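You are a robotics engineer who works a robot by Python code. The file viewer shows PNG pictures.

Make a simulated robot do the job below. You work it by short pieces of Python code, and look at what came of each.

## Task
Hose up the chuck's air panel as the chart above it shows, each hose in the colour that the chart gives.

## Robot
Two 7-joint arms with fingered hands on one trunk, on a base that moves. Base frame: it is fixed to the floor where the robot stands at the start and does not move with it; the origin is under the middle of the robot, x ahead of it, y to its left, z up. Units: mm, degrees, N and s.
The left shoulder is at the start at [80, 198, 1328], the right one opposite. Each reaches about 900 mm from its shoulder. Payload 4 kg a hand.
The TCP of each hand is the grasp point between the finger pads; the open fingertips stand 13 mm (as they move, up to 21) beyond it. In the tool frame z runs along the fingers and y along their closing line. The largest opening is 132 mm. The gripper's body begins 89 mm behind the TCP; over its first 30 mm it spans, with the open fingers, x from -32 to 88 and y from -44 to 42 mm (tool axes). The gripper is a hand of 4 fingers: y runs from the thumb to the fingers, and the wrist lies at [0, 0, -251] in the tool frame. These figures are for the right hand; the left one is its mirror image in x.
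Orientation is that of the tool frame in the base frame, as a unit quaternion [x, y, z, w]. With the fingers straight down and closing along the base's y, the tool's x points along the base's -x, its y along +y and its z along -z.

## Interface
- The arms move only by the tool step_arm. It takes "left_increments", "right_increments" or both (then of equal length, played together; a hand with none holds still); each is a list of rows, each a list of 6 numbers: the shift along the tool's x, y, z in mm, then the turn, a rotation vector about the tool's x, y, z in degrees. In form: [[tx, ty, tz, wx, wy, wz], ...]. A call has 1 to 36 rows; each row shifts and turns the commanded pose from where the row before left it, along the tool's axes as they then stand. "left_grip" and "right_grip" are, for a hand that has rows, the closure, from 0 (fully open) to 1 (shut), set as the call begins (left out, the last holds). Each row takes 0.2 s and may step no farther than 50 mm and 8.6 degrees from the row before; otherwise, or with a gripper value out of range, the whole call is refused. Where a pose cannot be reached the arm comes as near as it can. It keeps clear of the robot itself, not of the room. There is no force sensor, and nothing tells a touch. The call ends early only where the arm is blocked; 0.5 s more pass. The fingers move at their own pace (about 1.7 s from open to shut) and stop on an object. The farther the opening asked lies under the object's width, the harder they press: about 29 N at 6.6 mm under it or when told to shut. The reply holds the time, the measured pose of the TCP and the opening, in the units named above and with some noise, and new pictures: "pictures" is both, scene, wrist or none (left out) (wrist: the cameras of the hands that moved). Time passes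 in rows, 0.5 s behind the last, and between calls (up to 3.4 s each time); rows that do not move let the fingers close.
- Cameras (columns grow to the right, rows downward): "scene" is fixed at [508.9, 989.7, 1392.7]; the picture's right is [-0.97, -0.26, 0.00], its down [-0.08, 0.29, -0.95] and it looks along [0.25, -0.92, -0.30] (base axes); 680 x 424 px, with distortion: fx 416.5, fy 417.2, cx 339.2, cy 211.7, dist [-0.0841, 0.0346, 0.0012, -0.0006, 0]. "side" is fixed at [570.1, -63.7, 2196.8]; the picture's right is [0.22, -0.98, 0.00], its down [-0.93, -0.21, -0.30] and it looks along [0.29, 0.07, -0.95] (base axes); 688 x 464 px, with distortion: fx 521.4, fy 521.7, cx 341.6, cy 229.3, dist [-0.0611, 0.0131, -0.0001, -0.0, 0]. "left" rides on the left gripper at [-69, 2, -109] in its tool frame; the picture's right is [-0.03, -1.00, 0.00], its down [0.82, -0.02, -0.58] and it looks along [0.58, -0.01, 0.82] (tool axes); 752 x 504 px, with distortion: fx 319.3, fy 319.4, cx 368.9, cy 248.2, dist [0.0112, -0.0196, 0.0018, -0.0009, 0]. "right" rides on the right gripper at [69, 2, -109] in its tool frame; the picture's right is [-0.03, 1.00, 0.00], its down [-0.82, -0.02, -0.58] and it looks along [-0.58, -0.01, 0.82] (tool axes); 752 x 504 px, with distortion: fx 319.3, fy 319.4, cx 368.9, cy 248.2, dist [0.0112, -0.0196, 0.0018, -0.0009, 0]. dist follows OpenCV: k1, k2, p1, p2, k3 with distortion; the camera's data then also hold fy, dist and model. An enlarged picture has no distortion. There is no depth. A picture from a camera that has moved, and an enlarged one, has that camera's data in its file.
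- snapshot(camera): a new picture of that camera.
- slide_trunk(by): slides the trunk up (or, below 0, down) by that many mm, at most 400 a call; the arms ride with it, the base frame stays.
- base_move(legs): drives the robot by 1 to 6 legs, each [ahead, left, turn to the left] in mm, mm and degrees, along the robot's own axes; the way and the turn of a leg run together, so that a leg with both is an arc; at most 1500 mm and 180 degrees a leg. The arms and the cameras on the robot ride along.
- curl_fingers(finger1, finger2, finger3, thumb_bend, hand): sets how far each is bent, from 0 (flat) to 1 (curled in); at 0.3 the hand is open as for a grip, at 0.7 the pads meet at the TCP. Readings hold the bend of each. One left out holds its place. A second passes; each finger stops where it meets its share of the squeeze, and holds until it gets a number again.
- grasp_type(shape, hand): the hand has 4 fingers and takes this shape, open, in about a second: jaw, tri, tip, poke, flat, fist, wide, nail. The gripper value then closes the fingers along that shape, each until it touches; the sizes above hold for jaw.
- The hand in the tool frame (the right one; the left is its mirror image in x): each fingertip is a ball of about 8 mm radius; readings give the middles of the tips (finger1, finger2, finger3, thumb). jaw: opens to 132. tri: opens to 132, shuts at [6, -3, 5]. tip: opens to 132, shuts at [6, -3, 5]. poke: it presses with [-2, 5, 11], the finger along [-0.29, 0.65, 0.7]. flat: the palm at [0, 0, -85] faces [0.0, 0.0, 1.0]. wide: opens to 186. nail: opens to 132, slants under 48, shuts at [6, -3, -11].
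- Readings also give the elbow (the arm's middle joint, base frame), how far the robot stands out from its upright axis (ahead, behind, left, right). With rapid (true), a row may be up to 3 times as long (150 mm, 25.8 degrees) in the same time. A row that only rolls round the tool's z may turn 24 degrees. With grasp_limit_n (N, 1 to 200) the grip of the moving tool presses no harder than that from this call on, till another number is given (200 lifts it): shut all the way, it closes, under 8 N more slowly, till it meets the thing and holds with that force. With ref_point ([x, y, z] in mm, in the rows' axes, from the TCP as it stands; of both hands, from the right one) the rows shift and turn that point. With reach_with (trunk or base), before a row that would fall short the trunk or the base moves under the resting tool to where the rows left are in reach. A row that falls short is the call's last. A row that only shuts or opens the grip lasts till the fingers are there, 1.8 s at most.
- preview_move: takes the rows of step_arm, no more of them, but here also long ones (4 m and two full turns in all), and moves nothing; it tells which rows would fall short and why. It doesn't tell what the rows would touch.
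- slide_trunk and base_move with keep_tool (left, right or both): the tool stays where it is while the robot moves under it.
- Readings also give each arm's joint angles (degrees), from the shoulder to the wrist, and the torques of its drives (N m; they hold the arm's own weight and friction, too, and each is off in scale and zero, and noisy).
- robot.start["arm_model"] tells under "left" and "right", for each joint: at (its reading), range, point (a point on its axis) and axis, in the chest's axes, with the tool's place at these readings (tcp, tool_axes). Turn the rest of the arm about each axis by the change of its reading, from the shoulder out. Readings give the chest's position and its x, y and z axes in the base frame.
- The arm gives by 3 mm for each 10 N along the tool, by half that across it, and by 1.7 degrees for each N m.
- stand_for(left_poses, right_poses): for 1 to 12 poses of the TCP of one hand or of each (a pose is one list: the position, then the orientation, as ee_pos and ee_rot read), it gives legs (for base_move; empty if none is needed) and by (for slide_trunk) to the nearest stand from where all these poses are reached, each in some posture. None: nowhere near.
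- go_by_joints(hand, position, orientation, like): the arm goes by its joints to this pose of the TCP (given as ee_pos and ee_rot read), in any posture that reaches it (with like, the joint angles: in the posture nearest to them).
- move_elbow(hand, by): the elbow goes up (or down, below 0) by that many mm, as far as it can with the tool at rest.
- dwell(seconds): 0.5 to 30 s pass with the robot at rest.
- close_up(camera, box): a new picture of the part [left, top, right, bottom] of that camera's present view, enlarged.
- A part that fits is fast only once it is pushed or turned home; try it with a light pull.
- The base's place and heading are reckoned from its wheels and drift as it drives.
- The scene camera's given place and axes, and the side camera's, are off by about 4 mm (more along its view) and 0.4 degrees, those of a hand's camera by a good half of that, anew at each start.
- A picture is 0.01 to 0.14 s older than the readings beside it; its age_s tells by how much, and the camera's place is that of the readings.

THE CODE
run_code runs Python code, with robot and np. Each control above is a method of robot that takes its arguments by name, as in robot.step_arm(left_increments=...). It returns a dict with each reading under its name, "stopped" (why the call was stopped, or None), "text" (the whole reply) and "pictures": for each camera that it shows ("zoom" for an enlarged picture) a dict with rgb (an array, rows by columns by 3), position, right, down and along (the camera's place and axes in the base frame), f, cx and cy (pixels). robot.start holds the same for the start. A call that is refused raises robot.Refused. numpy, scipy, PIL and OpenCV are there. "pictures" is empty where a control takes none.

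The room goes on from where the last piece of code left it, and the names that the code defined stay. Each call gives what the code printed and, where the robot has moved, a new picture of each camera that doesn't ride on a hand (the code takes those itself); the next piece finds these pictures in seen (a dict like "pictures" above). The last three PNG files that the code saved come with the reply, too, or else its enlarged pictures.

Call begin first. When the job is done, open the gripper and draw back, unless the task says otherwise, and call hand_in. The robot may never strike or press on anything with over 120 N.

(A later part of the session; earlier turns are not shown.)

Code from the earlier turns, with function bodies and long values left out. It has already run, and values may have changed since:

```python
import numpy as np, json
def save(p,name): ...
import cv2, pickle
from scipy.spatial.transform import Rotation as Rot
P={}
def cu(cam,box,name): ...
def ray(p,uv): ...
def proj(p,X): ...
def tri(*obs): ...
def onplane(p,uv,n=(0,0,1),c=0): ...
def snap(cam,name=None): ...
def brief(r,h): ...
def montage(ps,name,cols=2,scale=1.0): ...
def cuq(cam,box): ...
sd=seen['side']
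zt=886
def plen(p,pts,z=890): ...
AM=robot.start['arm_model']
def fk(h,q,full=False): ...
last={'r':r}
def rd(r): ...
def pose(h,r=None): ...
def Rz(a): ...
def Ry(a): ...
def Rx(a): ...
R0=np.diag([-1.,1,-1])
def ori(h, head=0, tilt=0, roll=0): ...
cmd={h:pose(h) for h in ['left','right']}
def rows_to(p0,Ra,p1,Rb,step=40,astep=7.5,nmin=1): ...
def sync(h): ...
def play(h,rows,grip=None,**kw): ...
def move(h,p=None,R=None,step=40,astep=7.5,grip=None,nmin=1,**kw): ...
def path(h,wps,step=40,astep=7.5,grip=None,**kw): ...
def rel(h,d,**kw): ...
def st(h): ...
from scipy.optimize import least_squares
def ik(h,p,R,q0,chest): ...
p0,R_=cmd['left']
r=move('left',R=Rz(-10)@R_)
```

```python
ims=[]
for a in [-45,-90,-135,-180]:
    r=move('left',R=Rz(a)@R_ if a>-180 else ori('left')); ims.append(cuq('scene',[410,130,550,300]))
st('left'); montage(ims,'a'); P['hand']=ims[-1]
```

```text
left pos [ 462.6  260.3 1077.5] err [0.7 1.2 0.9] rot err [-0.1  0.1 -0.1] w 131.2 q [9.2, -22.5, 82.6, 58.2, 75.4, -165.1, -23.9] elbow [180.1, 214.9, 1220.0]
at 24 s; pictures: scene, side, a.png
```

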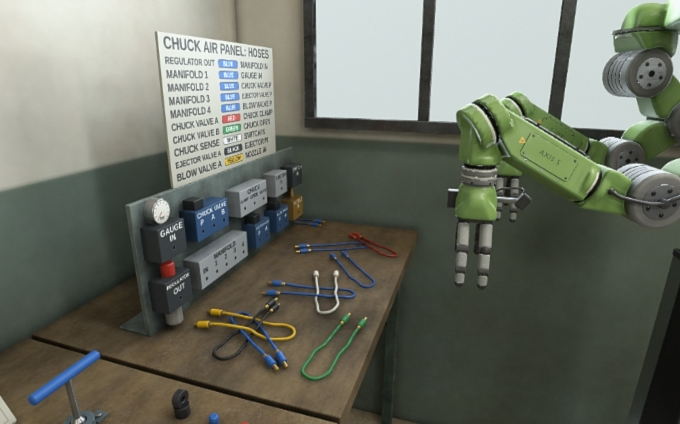

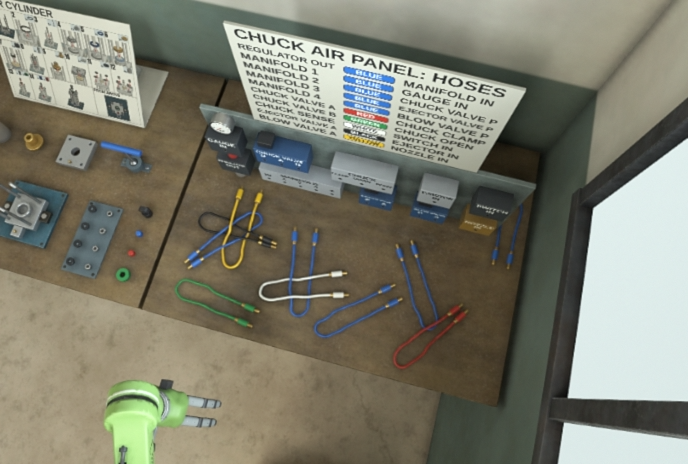

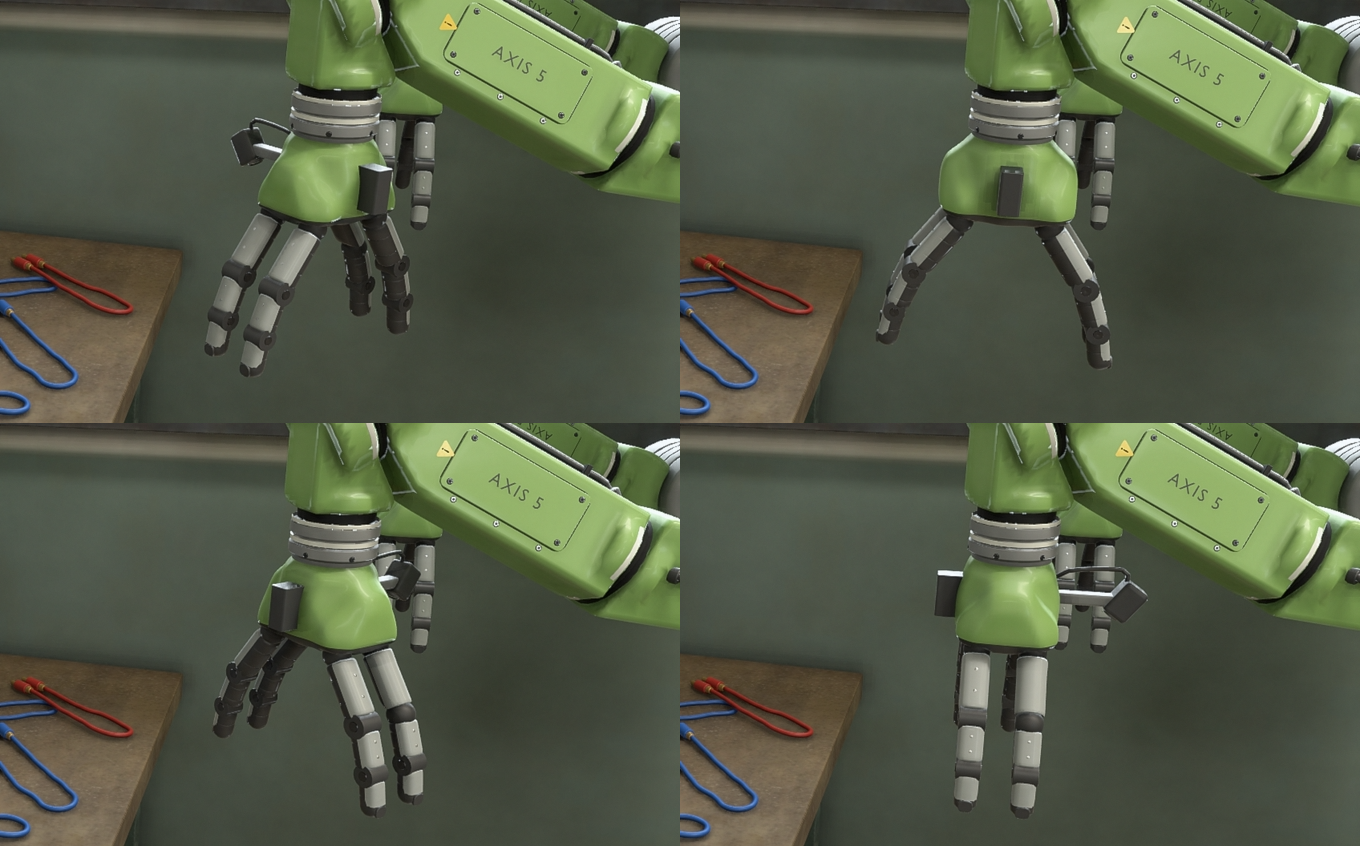

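```python
for z in [150,200,250]:
    print(z,onplane(P['a1'],(443,252),c=z),onplane(P['a1'],(443,163),c=z),onplane(P['a1'],(380,215),c=z),onplane(P['a1'],(528,205),c=z))
print(onplane(P['a2'],(290,153),c=0),onplane(P['a2'],(533,157),c=0))
r=rd(robot.base_move(legs=[[280,0,0]])); print(r['text'])
```

```text
150 [-148.8  -26.6  150. ] [185.7  25.9 150. ] [  0.  210.5 150. ] [  49.7 -277.8  150. ]
200 [-112.9  -11.5  200. ] [203.9  38.3 200. ] [ 28.1 213.1 200. ] [  75.1 -249.4  200. ]
250 [-77.    3.6 250. ] [222.2  50.7 250. ] [ 56.1 215.7 250. ] [ 100.5 -221.   250. ]
[ 659.8 -406.6    0. ] [695.2 439.6   0. ]
time_s: 26.8
left_ee_pos: [742.3, 260.6, 1077.5]
left_ee_rot: [1.0, 0.003, -0.001, 0.001]
left_width: 131.2
left_shape: jaw
left_bend: [0.3, 0.3, 0.3, 0.31]
left_fingertips: [[-17.7, 74.4, 4.4], [18.2, 74.0, 4.8], [18.9, -74.2, 5.7], [-17.7, -73.7, 5.1]]
left_joint angles: [9.1, -22.5, 82.5, 58.2, 75.3, -165.0, -23.7]
left_joint torques: [0.92, 7.87, 13.23, 5.73, -0.07, -0.22, 0.03]
left_elbow: [456.8, 215.2, 1216.4]
right_ee_pos: [651.3, -125.3, 1076.1]
right_ee_rot: [-0.002, 1.0, -0.001, -0.002]
right_width: 132.0
right_shape: jaw
right_bend: [0.3, 0.3, 0.3, 0.3]
right_fingertips: [[17.8, 73.2, 4.5], [-18.2, 74.5, 4.8], [-17.7, -74.0, 4.6], [17.8, -73.9, 5.2]]
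right_joint angles: [-13.9, -50.6, 92.6, 76.0, 105.7, 164.0, 29.7]
right_joint torques: [0.17, 3.92, 11.65, 6.37, -0.08, 0.02, 0.03]
right_elbow: [371.9, -194.9, 1217.9]
trunk travel left (down, up): [-834.0, 6.0]
robot x, y, heading: [285.6, -0.5, 0.2]
stands out: [522.0, 275.0, 342.0, 294.0]
chest position: [283.6, 0.0, 1423.2]
chest axes: [[1.0, 0.0042, -0.0028], [-0.0042, 1.0, -0.0003], [0.0028, 0.0003, 1.0]]
at 27 s; pictures: scene, side
```

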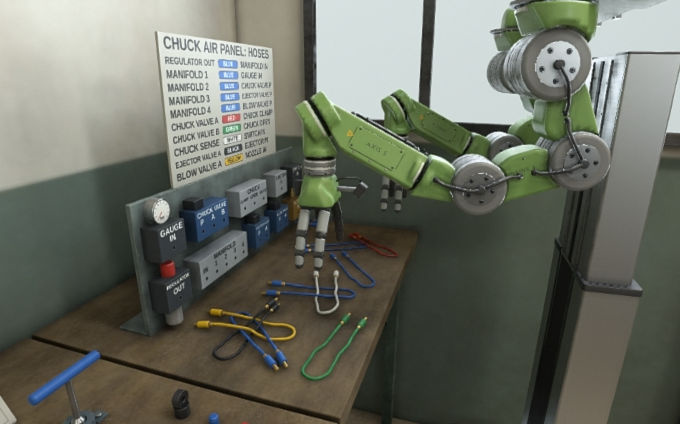

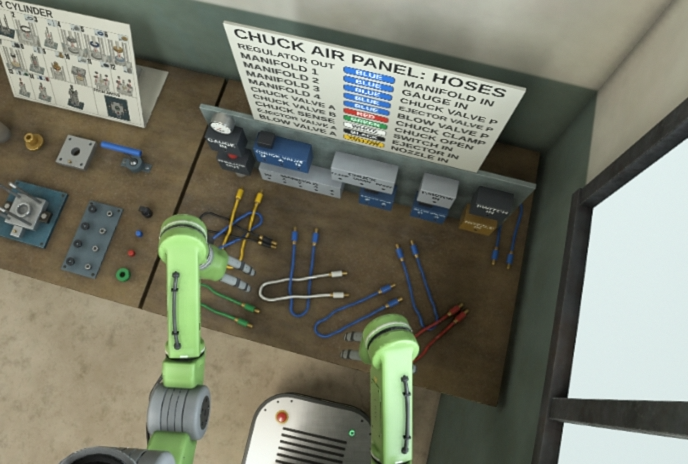

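```python
r=rd(robot.base_move(legs=[[160,0,0]])); print(r['stopped'],r['robot x, y, heading'])
sync('left'); sync('right')
r=move('left',[860,260,1060],ori('left',0,35)); st('left')
r=move('right',[860,-200,1060],ori('right',0,35)); st('right')
def snapr(h,name=None):
    r=rd(robot.snapshot(camera=h)) if False else robot.snapshot(camera=h)
    p=r['pictures'][h]
    if name: P[name]=p
    return p,r
p,r=snapr('left','L1'); print(r.keys()); print({k:v for k,v in p.items() if k!='rgb'})
p,r=snapr('right','R1')
def up(p): return np.ascontiguousarray(p['rgb'][::-1,::-1])
montage([up(P['L1']),up(P['R1'])],'a')
```

```text
None [438.5, -0.9, -0.0]
left pos [ 858.   260.9 1062.4] err [-2.   0.9  2.4] rot err [ 0.2 -0.2  0.2] w 131.2 q [17.6, -42.6, 45.9, 121.0, 45.4, -109.8, -69.1] elbow [453.7, 176.6, 1126.0]
STOPPED stopped in row 2 (left hand): the arm was blocked (arm near the robot's body); the commanded pose is now the measured one
right pos [ 812.8 -133.8 1076.3] err [0. 0. 0.] rot err [0. 0. 0.] w 132.0 q [-12.8, -50.5, 89.7, 82.3, 106.6, 161.8, 29.8] elbow [522.8, -195.0, 1199.1]
dict_keys(['stopped', 'text', 'taken', 'pictures'])
{'position': array([ 738.5,  258.6, 1110.9]), 'right': array([-0.,  1., -0.]), 'down': array([0.3, 0. , 0.9]), 'along': array([ 0.9,  0. , -0.3]), 'f': 319.3, 'cx': 368.9, 'cy': 248.2, 'fy': 319.4, 'dist': array([ 0., -0.,  0., -0.,  0.]), 'model': 'radial', 'age_s': 0.033}
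at 31 s; pictures: scene, side, a.png
```

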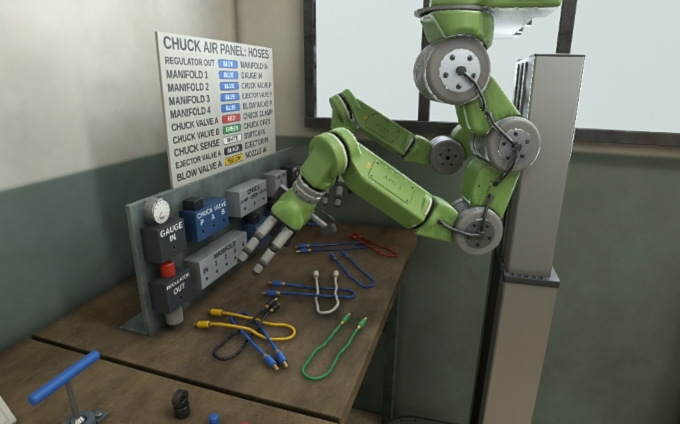

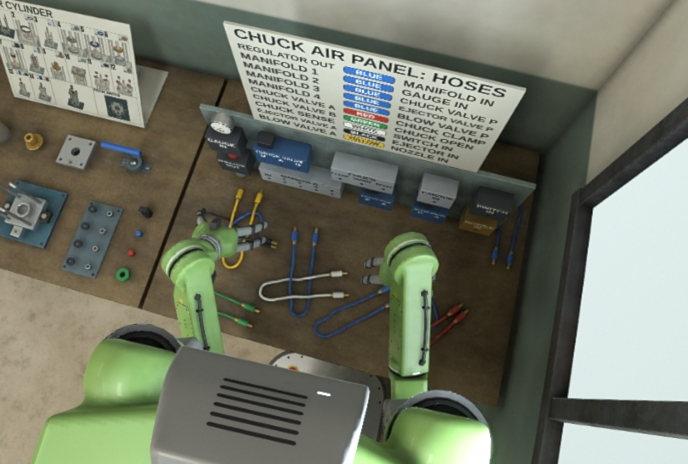

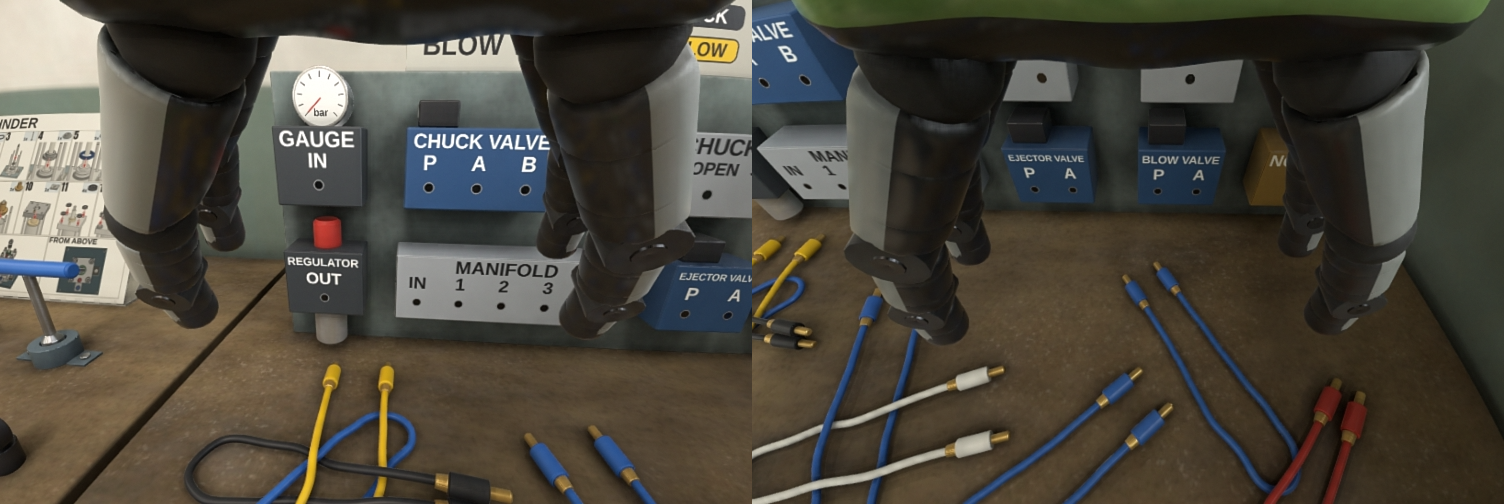

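```python
sync('left'); sync('right')
r=move('left',[920,260,1040],ori('left',0,20)); st('left')
p0,Ra=cmd['right']
rows=rows_to(p0,Ra,np.array([920,-200,1040.]),ori('right',0,20))
print(robot.preview_move(right_increments=rows)['text'])
r=move('right',[920,-200,1040],ori('right',0,20)); st('right')
p,r=snapr('left','L2'); p,r=snapr('right','R2'); print(r['text'],r['taken'])
montage([up(P['L2']),up(P['R2'])],'a')
np.set_printoptions(precision=4); print({k:v for k,v in p.items() if k!='rgb'}); np.set_printoptions(precision=1)
```

```text
left pos [ 917.4  258.3 1039.2] err [-2.6 -1.7 -0.8] rot err [ 0.1 -0.   0.4] w 131.2 q [10.8, -25.6, 57.0, 92.3, 51.5, -131.0, -51.5] elbow [561.4, 206.2, 1134.6]
every row is in reach
right fingertips at the last pose, as now bent (base frame): [[904.0, -127.0, 1028.0], [938.0, -127.0, 1041.0], [938.0, -275.0, 1041.0], [904.0, -275.0, 1028.0]]
right pos [ 919.7 -200.7 1039.1] err [-0.3 -0.7 -0.9] rot err [0.  0.2 0. ] w 132.0 q [0.8, -31.8, 65.9, 87.6, 135.0, 127.4, 44.1] elbow [555.6, -199.7, 1145.5]
taken 
{'position': array([ 818. , -197.9, 1118.2]), 'right': array([0.0227, 0.9997, 0.0095]), 'down': array([ 0.571 , -0.0208,  0.8207]), 'along': array([ 0.8206, -0.0133, -0.5713]), 'f': 319.3, 'cx': 368.9, 'cy': 248.2, 'fy': 319.4, 'dist': array([ 0.0112, -0.0196,  0.0018, -0.0009,  0.    ]), 'model': 'radial', 'age_s': 0.025}
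at 35 s; pictures: scene, side, a.png
```

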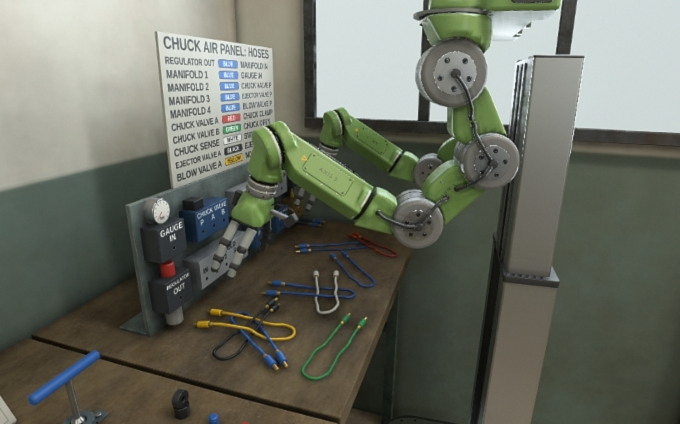

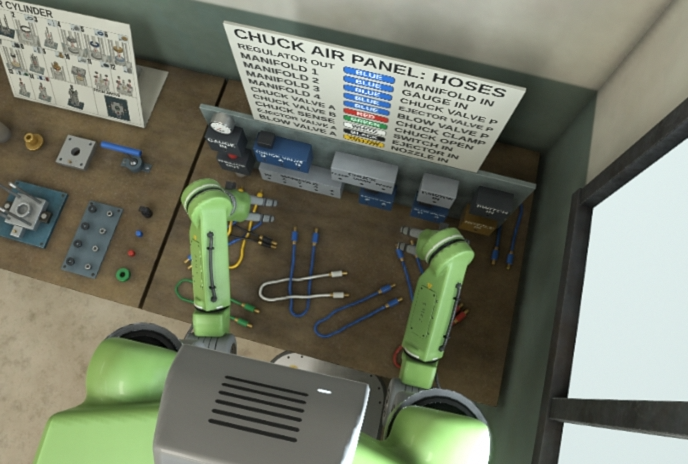

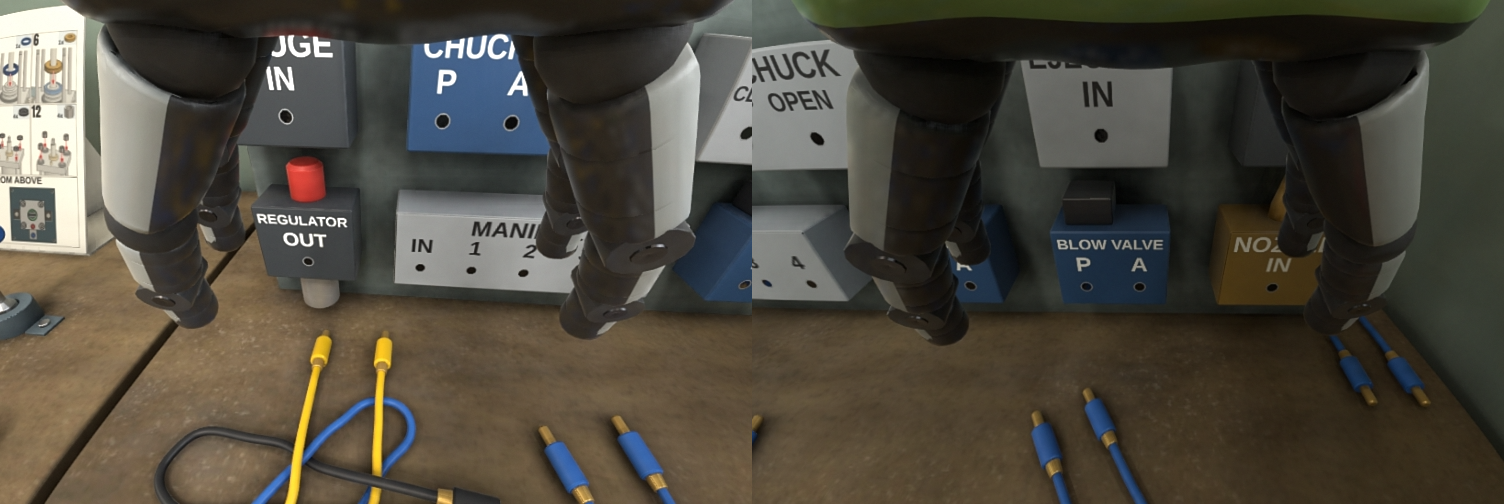

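```python
def fl(u,v): return (751-u,503-v)
print('gauge',tri((P['L1'],fl(318.5,185)),(P['L2'],fl(286,117))))
print('reg',tri((P['L1'],fl(324.5,297.5)),(P['L2'],fl(308,261))))
print('IN',tri((P['L1'],fl(416,302)),(P['L2'],fl(420,267.5))))
print('CVP',tri((P['L1'],fl(428.5,188)),(P['L2'],fl(443,121))))
print('BP',tri((P['R1'],fl(1158-752,191)),(P['R2'],fl(1086-752,286.5))))
print('EJ',tri((P['R1'],fl(1190-752,78)),(P['R2'],fl(1101-752,135.5))))
views=[]
def sv(h):
    p,r=snapr(h); p['hand']=h; p['cmd']=cmd[h]; views.append(p); return p
for y,z,t,hd in [(340,1060,20,0),(300,1000,20,0),(200,1060,20,0),(200,990,20,-15),(120,1060,20,0),(100,1000,20,0),(40,1060,20,0),(260,1080,20,10)]:
    r=move('left',[925,y,z],ori('left',hd,t)); r=rd(robot.dwell(seconds=0.5)); sv('left')
    if r['stopped']: break
st('left')
for y,z,t,hd in [(-300,1060,20,0),(-280,1000,20,0),(-200,990,20,15),(-130,1060,20,0),(-100,1000,20,0),(-20,1060,20,0),(0,1000,20,0),(-200,1080,20,-10)]:
    r=move('right',[910,y,z],ori('right',hd,t)); r=rd(robot.dwell(seconds=0.5)); sv('right')
    if r['stopped']: break
st('right')
montage([up(v) for v in views],'a',cols=4,scale=0.5)
```

```text
gauge (array([1020.6,  320.5, 1074.4]), array([0.1, 0.1]))
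reg (array([1030.9,  323.1,  959.8]), array([0.6, 0.6]))
IN (array([1027.8,  229.7,  958.5]), array([0.7, 0.7]))
CVP (array([1031.3,  223.9, 1071.7]), array([0.7, 0.7]))
BP (array([1003.7, -164.2,  960.7]), array([0.1, 0.1]))
EJ (array([1008. , -183.2, 1070.5]), array([0.9, 0.9]))
left pos [ 926.   257.3 1077.2] err [ 1.  -2.7 -2.8] rot err [ 0.1  0.2 -0.1] w 131.2 q [7.8, -28.0, 70.2, 84.7, 50.6, -136.4, -37.1] elbow [576.1, 205.6, 1160.6]
right pos [ 909.6 -199.  1078.8] err [-0.4  1.  -1.2] rot err [ 0.2 -0.   0.1] w 132.0 q [-1.9, -32.1, 66.9, 91.2, 125.8, 134.9, 49.8] elbow [556.5, -193.4, 1165.9]
at 62 s; pictures: scene, side, a.png
```

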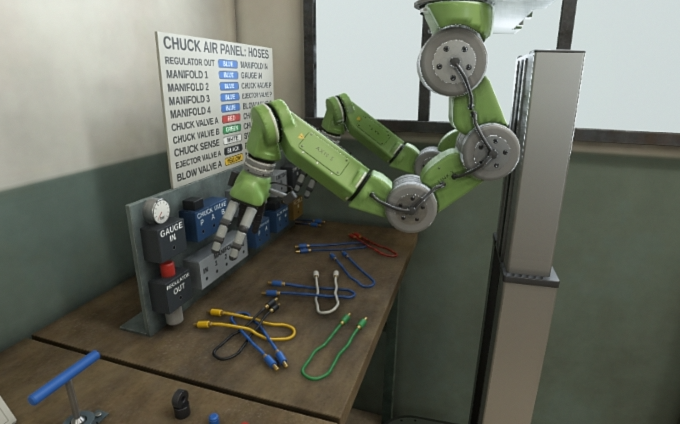

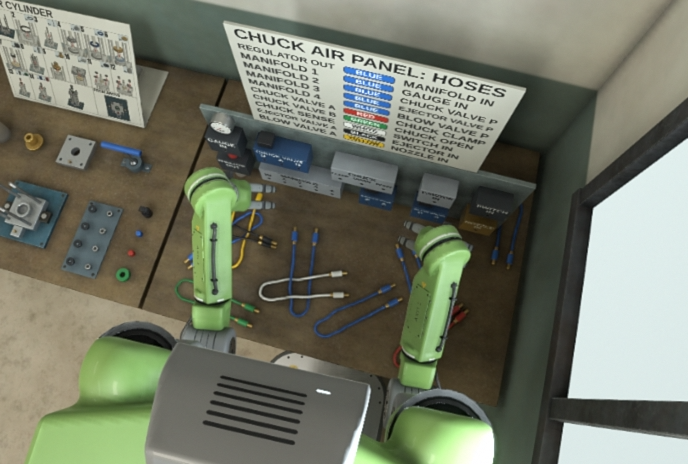

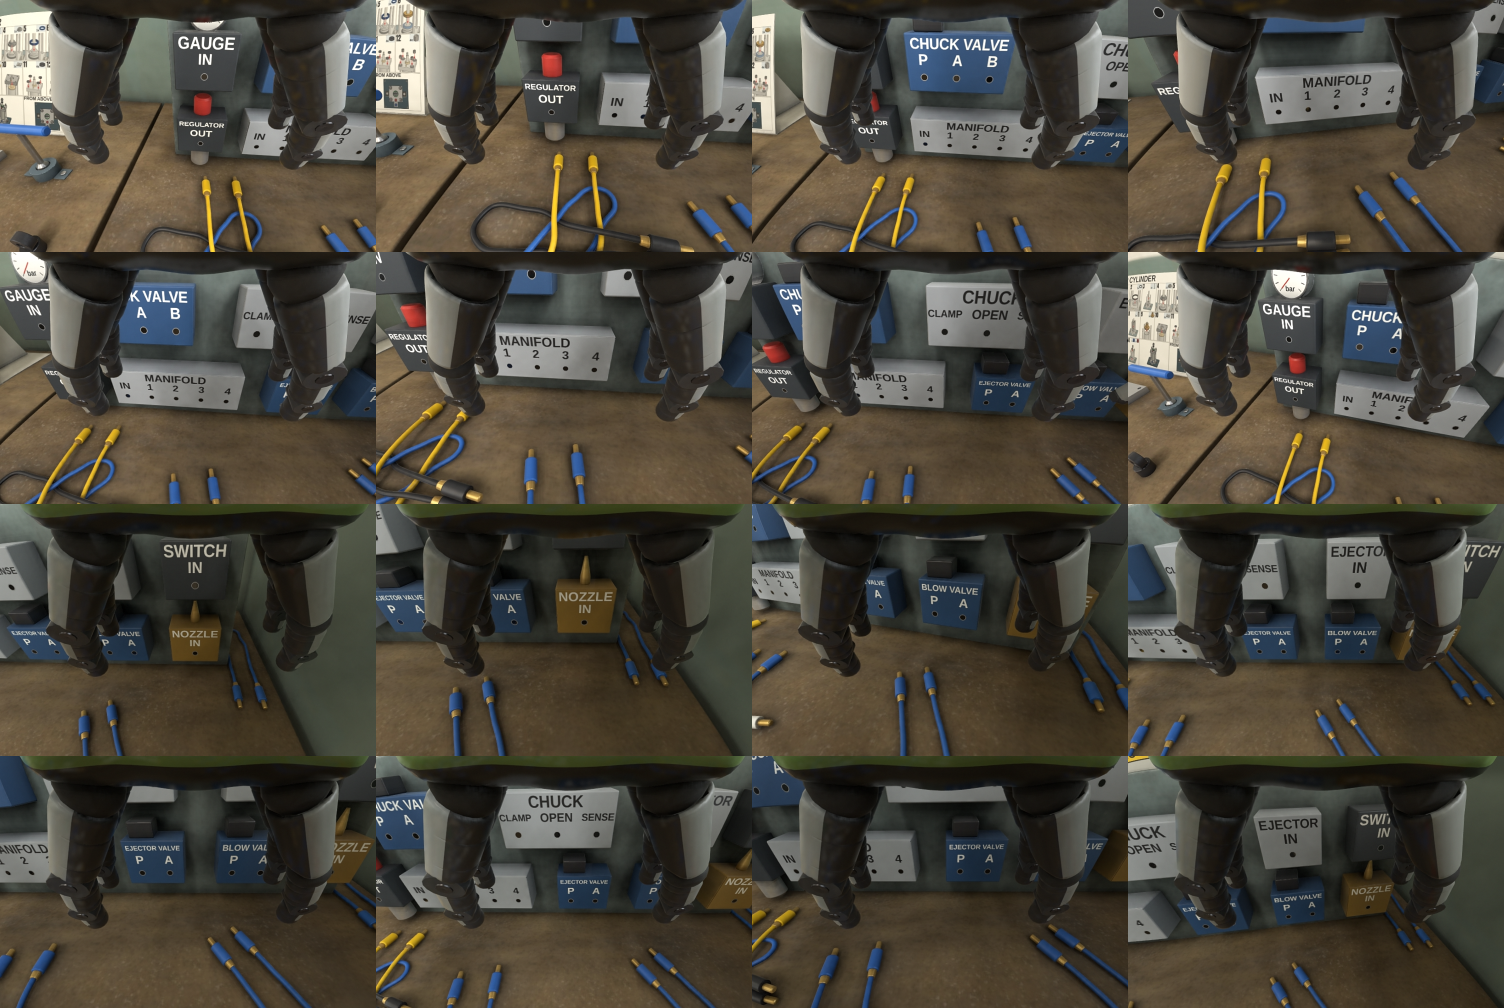

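```python
A=[];B=[];C=[]
for i in range(6):
    r=rd(robot.dwell(seconds=0.5)); A.append(r['left_ee_pos']+r['right_ee_pos']+r['chest position']+r['robot x, y, heading']); 
    p,_=snapr('left'); B.append(np.r_[p['position'],p['along']*1000]); C.append(r['left_joint angles'])
print(np.array(A)); print(np.array(B)); print(np.array(C))
# initial guesses
nrm=np.array([np.cos(np.radians(-2.4)),np.sin(np.radians(-2.4)),0]); c0=nrm@np.array([1029,230,0])
g={}
def gs(name,vi,uv): g[name]=onplane(views[vi],fl(2*(uv[0]-376*(vi%4)),2*(uv[1]-252*(vi//4))),nrm,c0)
gs('GAUGE',0,(204,76)); gs('REG',1,(551,112)); gs('MIN',3,(1280,110)); gs('M1',3,(1309,107)); gs('M2',3,(1337,107)); gs('M3',3,(1365,104.5)); gs('M4',3,(1392,102))
gs('CVP',2,(924,77)); gs('CVA',2,(957,78)); gs('CVB',2,(990,79))
gs('CLAMP',13,(518,834)); gs('OPEN',13,(557,834)); gs('SENSE',13,(596,834))
gs('EVP',12,(140,873)); gs('EVA',12,(169,873)); gs('BVP',10,(934,613)); gs('BVA',10,(963,617)); gs('NOZ',9,(586,622)); gs('EJ',11,(1357,584)); gs('SW',8,(195,585))
for k in g: print(k,g[k])
```

```text
[[ 926.   257.2 1077.2  909.6 -198.8 1078.8  439.7    1.  1425.2  438.4   -0.9   -0. ]
 [ 926.   257.2 1077.2  909.6 -198.8 1078.9  439.7    1.  1425.2  438.4   -0.9   -0. ]
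 [ 926.   257.2 1077.2  909.6 -198.9 1078.8  439.7    1.  1425.2  438.4   -0.9   -0. ]
 [ 926.   257.2 1077.2  909.6 -198.9 1078.8  439.7    1.  1425.2  438.4   -0.9   -0. ]
 [ 926.   257.2 1077.2  909.6 -198.9 1078.8  439.7    1.  1425.2  438.4   -0.9   -0. ]
 [ 926.   257.2 1077.2  909.6 -198.9 1078.8  439.7    1.  1425.2  438.4   -0.9   -0. ]]
[[ 826.   238.6 1157.2  805.4  155.8 -571.9]
 [ 826.   238.7 1157.2  805.4  155.8 -571.9]
 [ 826.   238.6 1157.2  805.4  155.8 -571.9]
 [ 826.   238.6 1157.3  805.4  155.8 -571.9]
 [ 826.   238.6 1157.3  805.4  155.8 -571.9]
 [ 826.   238.6 1157.3  805.4  155.8 -571.9]]
[[   7.8  -26.9   65.6   86.9   48.8 -133.8  -38.8]
 [   7.8  -26.9   65.6   86.9   48.8 -133.8  -38.8]
 [   7.8  -26.9   65.6   86.9   48.8 -133.8  -38.8]
 [   7.8  -26.9   65.6   86.9   48.8 -133.8  -38.8]
 [   7.8  -26.9   65.6   86.9   48.8 -133.8  -38.8]
 [   7.8  -26.9   65.6   86.9   48.8 -133.8  -38.8]]
GAUGE [1032.9  324.2 1075. ]
REG [1032.9  324.2  959. ]
MIN [1028.8  226.1  961.5]
M1 [1027.1  185.4  962.3]
M2 [1025.4  143.5  958.4]
M3 [1023.5   99.   958.3]
M4 [1021.6   53.5  958.4]
CVP [1028.7  223.3 1071.5]
CVA [1026.9  180.5 1071.6]
CVB [1025.2  138.5 1071.6]
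CLAMP [1021.1   41.5 1069.5]
OPEN [1018.9  -10.5 1069.2]
SENSE [1016.8  -62.1 1068.8]
EVP [1018.3  -25.3  953.7]
EVA [1016.5  -69.4  953.7]
BVP [1012.5 -162.5  955. ]
BVA [1010.7 -206.   954.7]
NOZ [1006.3 -310.7  954.2]
EJ [1011.7 -183.  1070.8]
SW [1006.4 -309.5 1069.1]
at 65 s; pictures: scene, side
```

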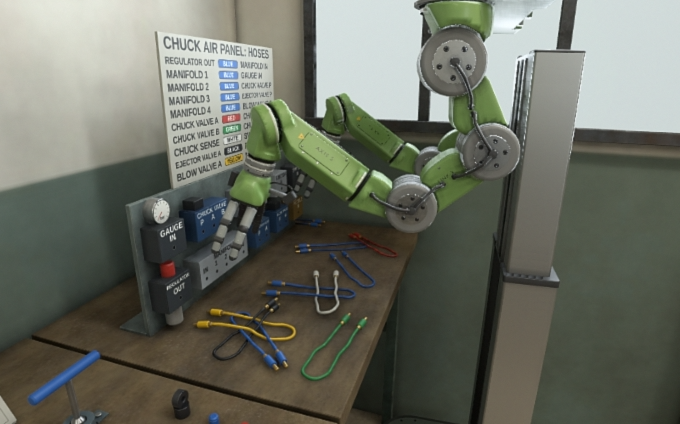

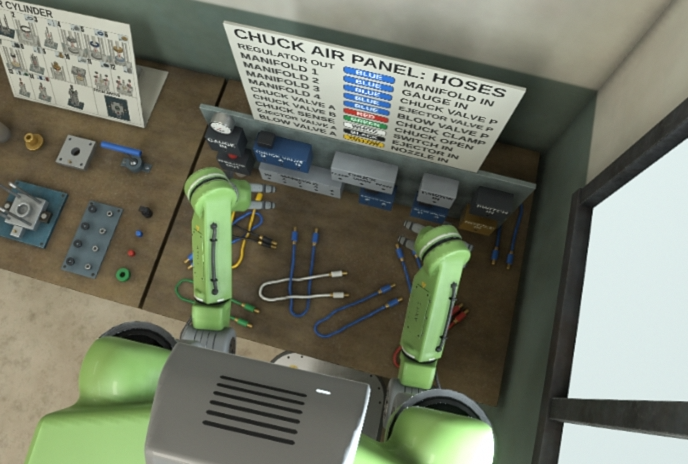

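```python
PN=list(g.keys())
def rectify(p,X,n,half=12,res=0.2):
    # front view of the plane through X with normal n; columns to the robot's right, rows down
    ey=np.cross(n,[0,0,1.]); ey/=np.linalg.norm(ey); ez=np.array([0,0,-1.])
    s=np.arange(-half,half+1e-6,res); U,V=np.meshgrid(s,s)
    W=X+U.reshape(-1,1)*ey+V.reshape(-1,1)*ez
    uv=proj(p,W).astype(np.float32)
    im=cv2.remap(p['rgb'],uv[:,0].reshape(U.shape),uv[:,1].reshape(U.shape),cv2.INTER_CUBIC,borderMode=cv2.BORDER_CONSTANT)
    return im,s,ey,ez
def findport(p,X,n=None,half=11,dbg=False):
    n=nrm if n is None else n
    im,s,ey,ez=rectify(p,X,n,half); G=cv2.GaussianBlur(im.astype(np.float32).mean(2),(0,0),1.0)
    gx=cv2.Sobel(G,cv2.CV_32F,1,0); gy=cv2.Sobel(G,cv2.CV_32F,0,1)
    res=s[1]-s[0]; best=None
    for rad in [3.3,3.6,3.9]:
        k=int(5/res); yy,xx=np.mgrid[-k:k+1,-k:k+1]*res; rr=np.hypot(xx,yy)+1e-6
        w=np.exp(-((rr-rad)/0.3)**2); w/=w.sum()
        mag=np.hypot(gx,gy); nn=mag+0.3*np.percentile(mag,97)+1
        sc=cv2.filter2D(gx/nn,-1,(w*xx/rr).astype(np.float32),borderType=cv2.BORDER_CONSTANT)+cv2.filter2D(gy/nn,-1,(w*yy/rr).astype(np.float32),borderType=cv2.BORDER_CONSTANT)
        i,j=np.unravel_index(sc.argmax(),sc.shape)
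        if best is None or sc[i,j]>best[0]: best=(sc[i,j],i,j,rad)
    sc,i,j,rad=best
    Y=X+s[j]*ey+s[i]*ez
    if dbg:
        im=im.copy(); cv2.drawMarker(im,(int(j),int(i)),(255,0,0),0,6); return proj(p,Y),sc,rad,im
    return proj(p,Y),sc,rad
obs=[];ims=[]
for vi,p in enumerate(views):
    for k in PN:
        if (g[k]-p['position'])@p['along']<50: continue
        d=g[k]-p['position']; 
        if abs(d@p['right'])/(d@p['along'])>1.0: continue
        uv=proj(p,g[k])
        if not(20<uv[0]<730 and 20<uv[1]<470): continue
        uv,sc,rad,im=findport(p,g[k],dbg=True)
        if sc>0.5: obs.append((vi,k,uv,sc,rad)); cv2.putText(im,'%d %s %.2f'%(vi,k,sc),(2,10),0,0.35,(255,255,0)); ims.append(im)
print(len(obs),np.mean([o[4] for o in obs])); montage(ims,'a',cols=13)
```

```text
100 3.6150000000000007
at 65 s; pictures: a.png
```

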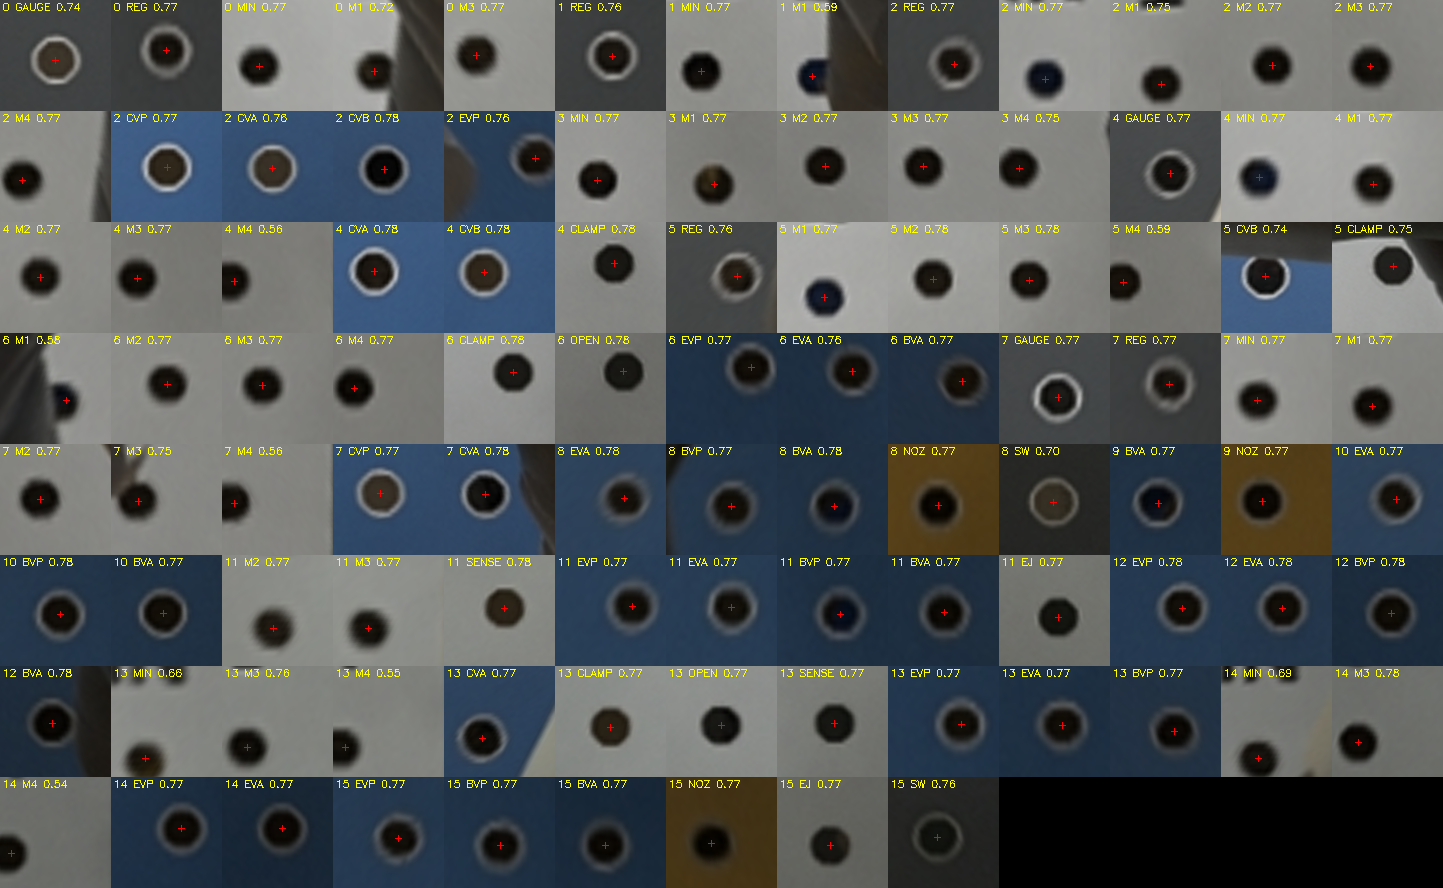

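```python
def camR(p): 
    R=np.array([p['right'],p['down'],p['along']]).T; U,_,Vt=np.linalg.svd(R); return U@Vt
def withpose(p,o,R):
    q=dict(p); q['position']=np.array(o,float); q['right'],q['down'],q['along']=R.T; return q
def corr(p,he,dv=np.zeros(6)):
    R=camR(p); o=p['position']+R@he[:3]+dv[:3]
    R=Rot.from_rotvec(np.radians(dv[3:])).as_matrix()@R@Rot.from_rotvec(np.radians(he[3:])).as_matrix()
    return withpose(p,o,R)
def runBA(obs,g):
    nv=len(views); NP=len(PN)
    def unpack(x): return x[:3*NP].reshape(NP,3),{'left':x[3*NP:3*NP+6],'right':x[3*NP+6:3*NP+12]},x[3*NP+12:].reshape(nv,6)
    def f(x):
        X,he,dv=unpack(x); res=[]
        for vi in range(nv):
            oo=[o for o in obs if o[0]==vi]
            if not oo: continue
            q=corr(views[vi],he[views[vi]['hand']],dv[vi])
            uv=proj(q,np.array([X[PN.index(o[1])] for o in oo])).reshape(-1,2)
            res.append(((uv-np.array([o[2] for o in oo]))/0.2).ravel())
        for h in he: res.append(he[h]/np.array([2,2,2.5,.25,.25,.25]))
        res.append((dv/np.array([1,1,1,.12,.12,.12])).ravel())
        return np.concatenate(res)
    x0=np.r_[np.array([g[k] for k in PN]).ravel(),np.zeros(12+6*nv)]
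    s=least_squares(f,x0,loss='soft_l1',f_scale=2); X,he,dv=unpack(s.x)
    print('rms px',0.2*np.sqrt(np.mean(s.fun[:2*len(obs)]**2)))
    return {k:X[i] for i,k in enumerate(PN)},he,dv
o2=[o for o in obs if o[3]>0.7]
g2,HE,dv=runBA(o2,g)
obs=[]
for vi,p in enumerate(views):
    q=corr(p,HE[p['hand']],dv[vi])
    for k in PN:
        d=g2[k]-q['position']
        if d@q['along']<50 or abs(d@q['right'])/(d@q['along'])>1.0: continue
        uv=proj(q,g2[k])
        if not(20<uv[0]<730 and 20<uv[1]<470): continue
        uv,sc,rad=findport(q,g2[k],half=8)
        if sc>0.73: obs.append((vi,k,uv,sc,rad))
g2,HE,dv=runBA(obs,g2)
np.set_printoptions(precision=2)
for k in PN: print(k,g2[k],sum(o[1]==k for o in obs))
print(HE); print(dv)
X=np.array([g2[k] for k in PN]); co=np.linalg.lstsq(np.c_[np.ones(20),X[:,1],X[:,2]-1000],X[:,0],rcond=None)[0]; print(co,np.degrees(np.arctan(co[1:])),X[:,0]-np.c_[np.ones(20),X[:,1],X[:,2]-1000]@co)
for vi,p in enumerate(views):
    c,Rc=p['cmd']; q=corr(p,np.zeros(6),dv[vi]); print(vi,Rc.T@(p['position']-c),Rc.T@(q['position']-c))
```

```text
rms px 0.05472741079614074
rms px 0.03521941245548938
GAUGE [1035.07  326.09 1071.01] 2
REG [1035.43  326.06  955.65] 4
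MIN [1030.95  231.07  955.71] 8
M1 [1028.86  189.13  955.89] 5
M2 [1026.93  147.1   955.78] 8
M3 [1024.98  105.13  955.81] 9
M4 [1022.86   63.22  955.89] 8
CVP [1030.76  226.15 1070.74] 2
CVA [1028.36  184.18 1070.92] 3
CVB [1026.09  142.17 1070.91] 2
CLAMP [1021.46   41.36 1070.88] 4
OPEN [1019.52  -10.59 1070.81] 2
SENSE [1016.91  -62.48 1070.85] 2
EVP [1018.59  -28.7   955.86] 7
EVA [1016.49  -70.64  955.86] 7
BVP [1012.03 -163.4   956.08] 6
BVA [1009.97 -205.31  956.03] 6
NOZ [1005.51 -308.19  955.66] 3
EJ [1010.55 -183.27 1071.11] 2
SW [1077.01 -363.12 1044.14] 0
{'left': array([ 1.26, -0.9 ,  0.72,  0.04,  0.13, -0.12]), 'right': array([ 0.13,  0.79, -0.93, -0.17,  0.01,  0.16])}
[[ 0.11  0.08 -0.75  0.02  0.03  0.03]
 [-0.54 -0.03  0.06 -0.    0.01 -0.  ]
 [ 0.74  0.86  0.92  0.07 -0.08  0.01]
 [ 0.29  0.48 -0.81  0.02  0.03  0.03]
 [ 0.36 -1.06 -0.16 -0.06  0.01 -0.03]
 [-0.49 -0.54  0.42 -0.05 -0.01 -0.02]
 [ 0.02  0.65 -0.3   0.02  0.    0.06]
 [-0.33 -0.29  0.34 -0.01  0.   -0.03]
 [ 0.01  1.01 -0.09 -0.03  0.01  0.1 ]
 [-0.1  -0.37 -0.28 -0.01  0.02 -0.02]
 [-0.45  0.15  0.12  0.01  0.01 -0.02]
 [-0.41  0.12 -0.09  0.03  0.01  0.07]
 [-0.18 -0.18  0.01  0.01  0.   -0.02]
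 [ 0.61  0.07  0.4  -0.04 -0.04 -0.02]
 [-0.16 -0.37  0.06  0.08 -0.   -0.04]
 [ 0.57 -0.52  0.12 -0.03 -0.03 -0.05]]
[1024.35    0.01    0.05] [0.48 2.96] [  4.3   10.62   6.95   5.19   3.63   2.03   0.26   0.85  -1.2   -3.13  -6.9   -8.4  -10.57  -3.23  -4.97  -8.66 -10.37 -13.94 -15.92  53.45]
0 [ -69.37    4.1  -109.1 ] [ -69.52    4.02 -108.36]
1 [ -69.59    4.7  -107.91] [ -70.08    4.73 -108.15]
2 [ -71.61    6.5  -107.9 ] [ -70.6     5.64 -108.52]
3 [ -68.52    5.78 -108.69] [ -68.65    5.24 -107.88]
4 [ -68.45    2.1  -108.98] [ -68.17    3.16 -108.71]
5 [ -68.57    2.1  -108.07] [ -68.89    2.64 -108.64]
6 [ -68.95    3.2  -108.21] [ -69.03    2.55 -107.92]
7 [ -68.67    3.69 -107.15] [ -68.91    3.91 -107.6 ]
8 [  70.57   -0.4  -107.84] [  70.6     0.61 -107.75]
9 [  70.45   -0.1  -107.58] [  70.64   -0.47 -107.36]
10 [  68.74   -0.21 -108.24] [  69.08    0.05 -108.49]
11 [  67.18    0.1  -109.27] [  67.6     0.22 -109.32]
12 [  68.86    1.2  -107.86] [  69.03    1.02 -107.93]
13 [  71.08    0.6  -106.75] [  70.37    0.67 -106.92]
14 [  70.44    1.3  -109.39] [  70.57    0.93 -109.5 ]
15 [  70.15    1.5  -109.07] [  69.5     1.09 -108.96]
at 65 s; pictures: none, as the robot has not moved
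```

```python
ks=[k for k in PN if k!='SW']; X=np.array([g2[k] for k in ks]); co=np.polyfit(X[:,1],X[:,0],1); HEAD=-np.degrees(np.arctan(co[0])); print(HEAD,X[:,0]-np.polyval(co,X[:,1]))
nrm=Rz(HEAD)@np.array([1.,0,0]); lat=Rz(HEAD)@np.array([0,1.,0]); UP=np.array([0,0,1.]); c0=np.mean(X@nrm)
PORT={}
for k in PN:
    x=g2[k] if k!='SW' else np.r_[g2['NOZ'][:2],1070.9]
    x=x-(x@nrm-c0)*nrm; x[2]=955.85 if x[2]<1000 else 1070.9; PORT[k]=x
print({k:round(float(PORT[k]@lat),1) for k in PN})
def W(h,box=None):
    p=snap(h) if box is None else cuq(h,box)
    q=corr(p,HE[h]); q['hand']=h; return q
def Wat(h,X,half=60,p=None):
    p=p or W(h); u,v=proj(p,X); 
    return W(h,[u-half*1.492,v-half,u+half*1.492,v+half])
r=move('right',[880,-250,1060],ori('right',0,10))
r=move('left',[890,150,1000],ori('left',0,0)); st('left')
a=W('left'); a1=Wat('left',[920,135,885],45)
r=move('left',[900,60,960],ori('left',30,0),grip=0.6); st('left')
b=W('left'); b1=Wat('left',[920,135,885],55)
montage([up(a),up(a1),up(b),up(b1)],'a'); print(a1['rgb'].shape,a1['f'],b1['f'])
```

```text
-2.719660124098819 [-0.22  0.14  0.17  0.07  0.14  0.18  0.06  0.22 -0.19 -0.47 -0.31  0.22  0.08  0.15  0.05 -0.01 -0.08  0.35 -0.55]
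{'GAUGE': 374.8, 'REG': 374.8, 'MIN': 279.7, 'M1': 237.7, 'M2': 195.7, 'M3': 153.6, 'M4': 111.7, 'CVP': 274.8, 'CVA': 232.8, 'CVB': 190.7, 'CLAMP': 89.8, 'OPEN': 37.8, 'SENSE': -14.2, 'EVP': 19.7, 'EVA': -22.3, 'BVP': -115.2, 'BVA': -157.2, 'NOZ': -260.1, 'EJ': -135.1, 'SW': -260.1}
left pos [888.1 148.5 997.3] err [-1.9 -1.5 -2.7] rot err [ 0.11  0.23 -0.11] w 131.2 q [-7.9, -23.9, 68.4, 66.5, 57.3, -144.6, -25.0] elbow [591.8, 187.2, 1175.0]
left pos [899.   60.1 958.4] err [-1.   0.1 -1.6] rot err [-0.05 -0.25 -0.09] w 48.8 q [-20.3, -17.3, 64.6, 56.0, 46.6, -129.4, 6.6] elbow [608.4, 162.3, 1173.6]
(503, 752, 3) 1785.1 1454.7
at 69 s; pictures: scene, side, a.png
```

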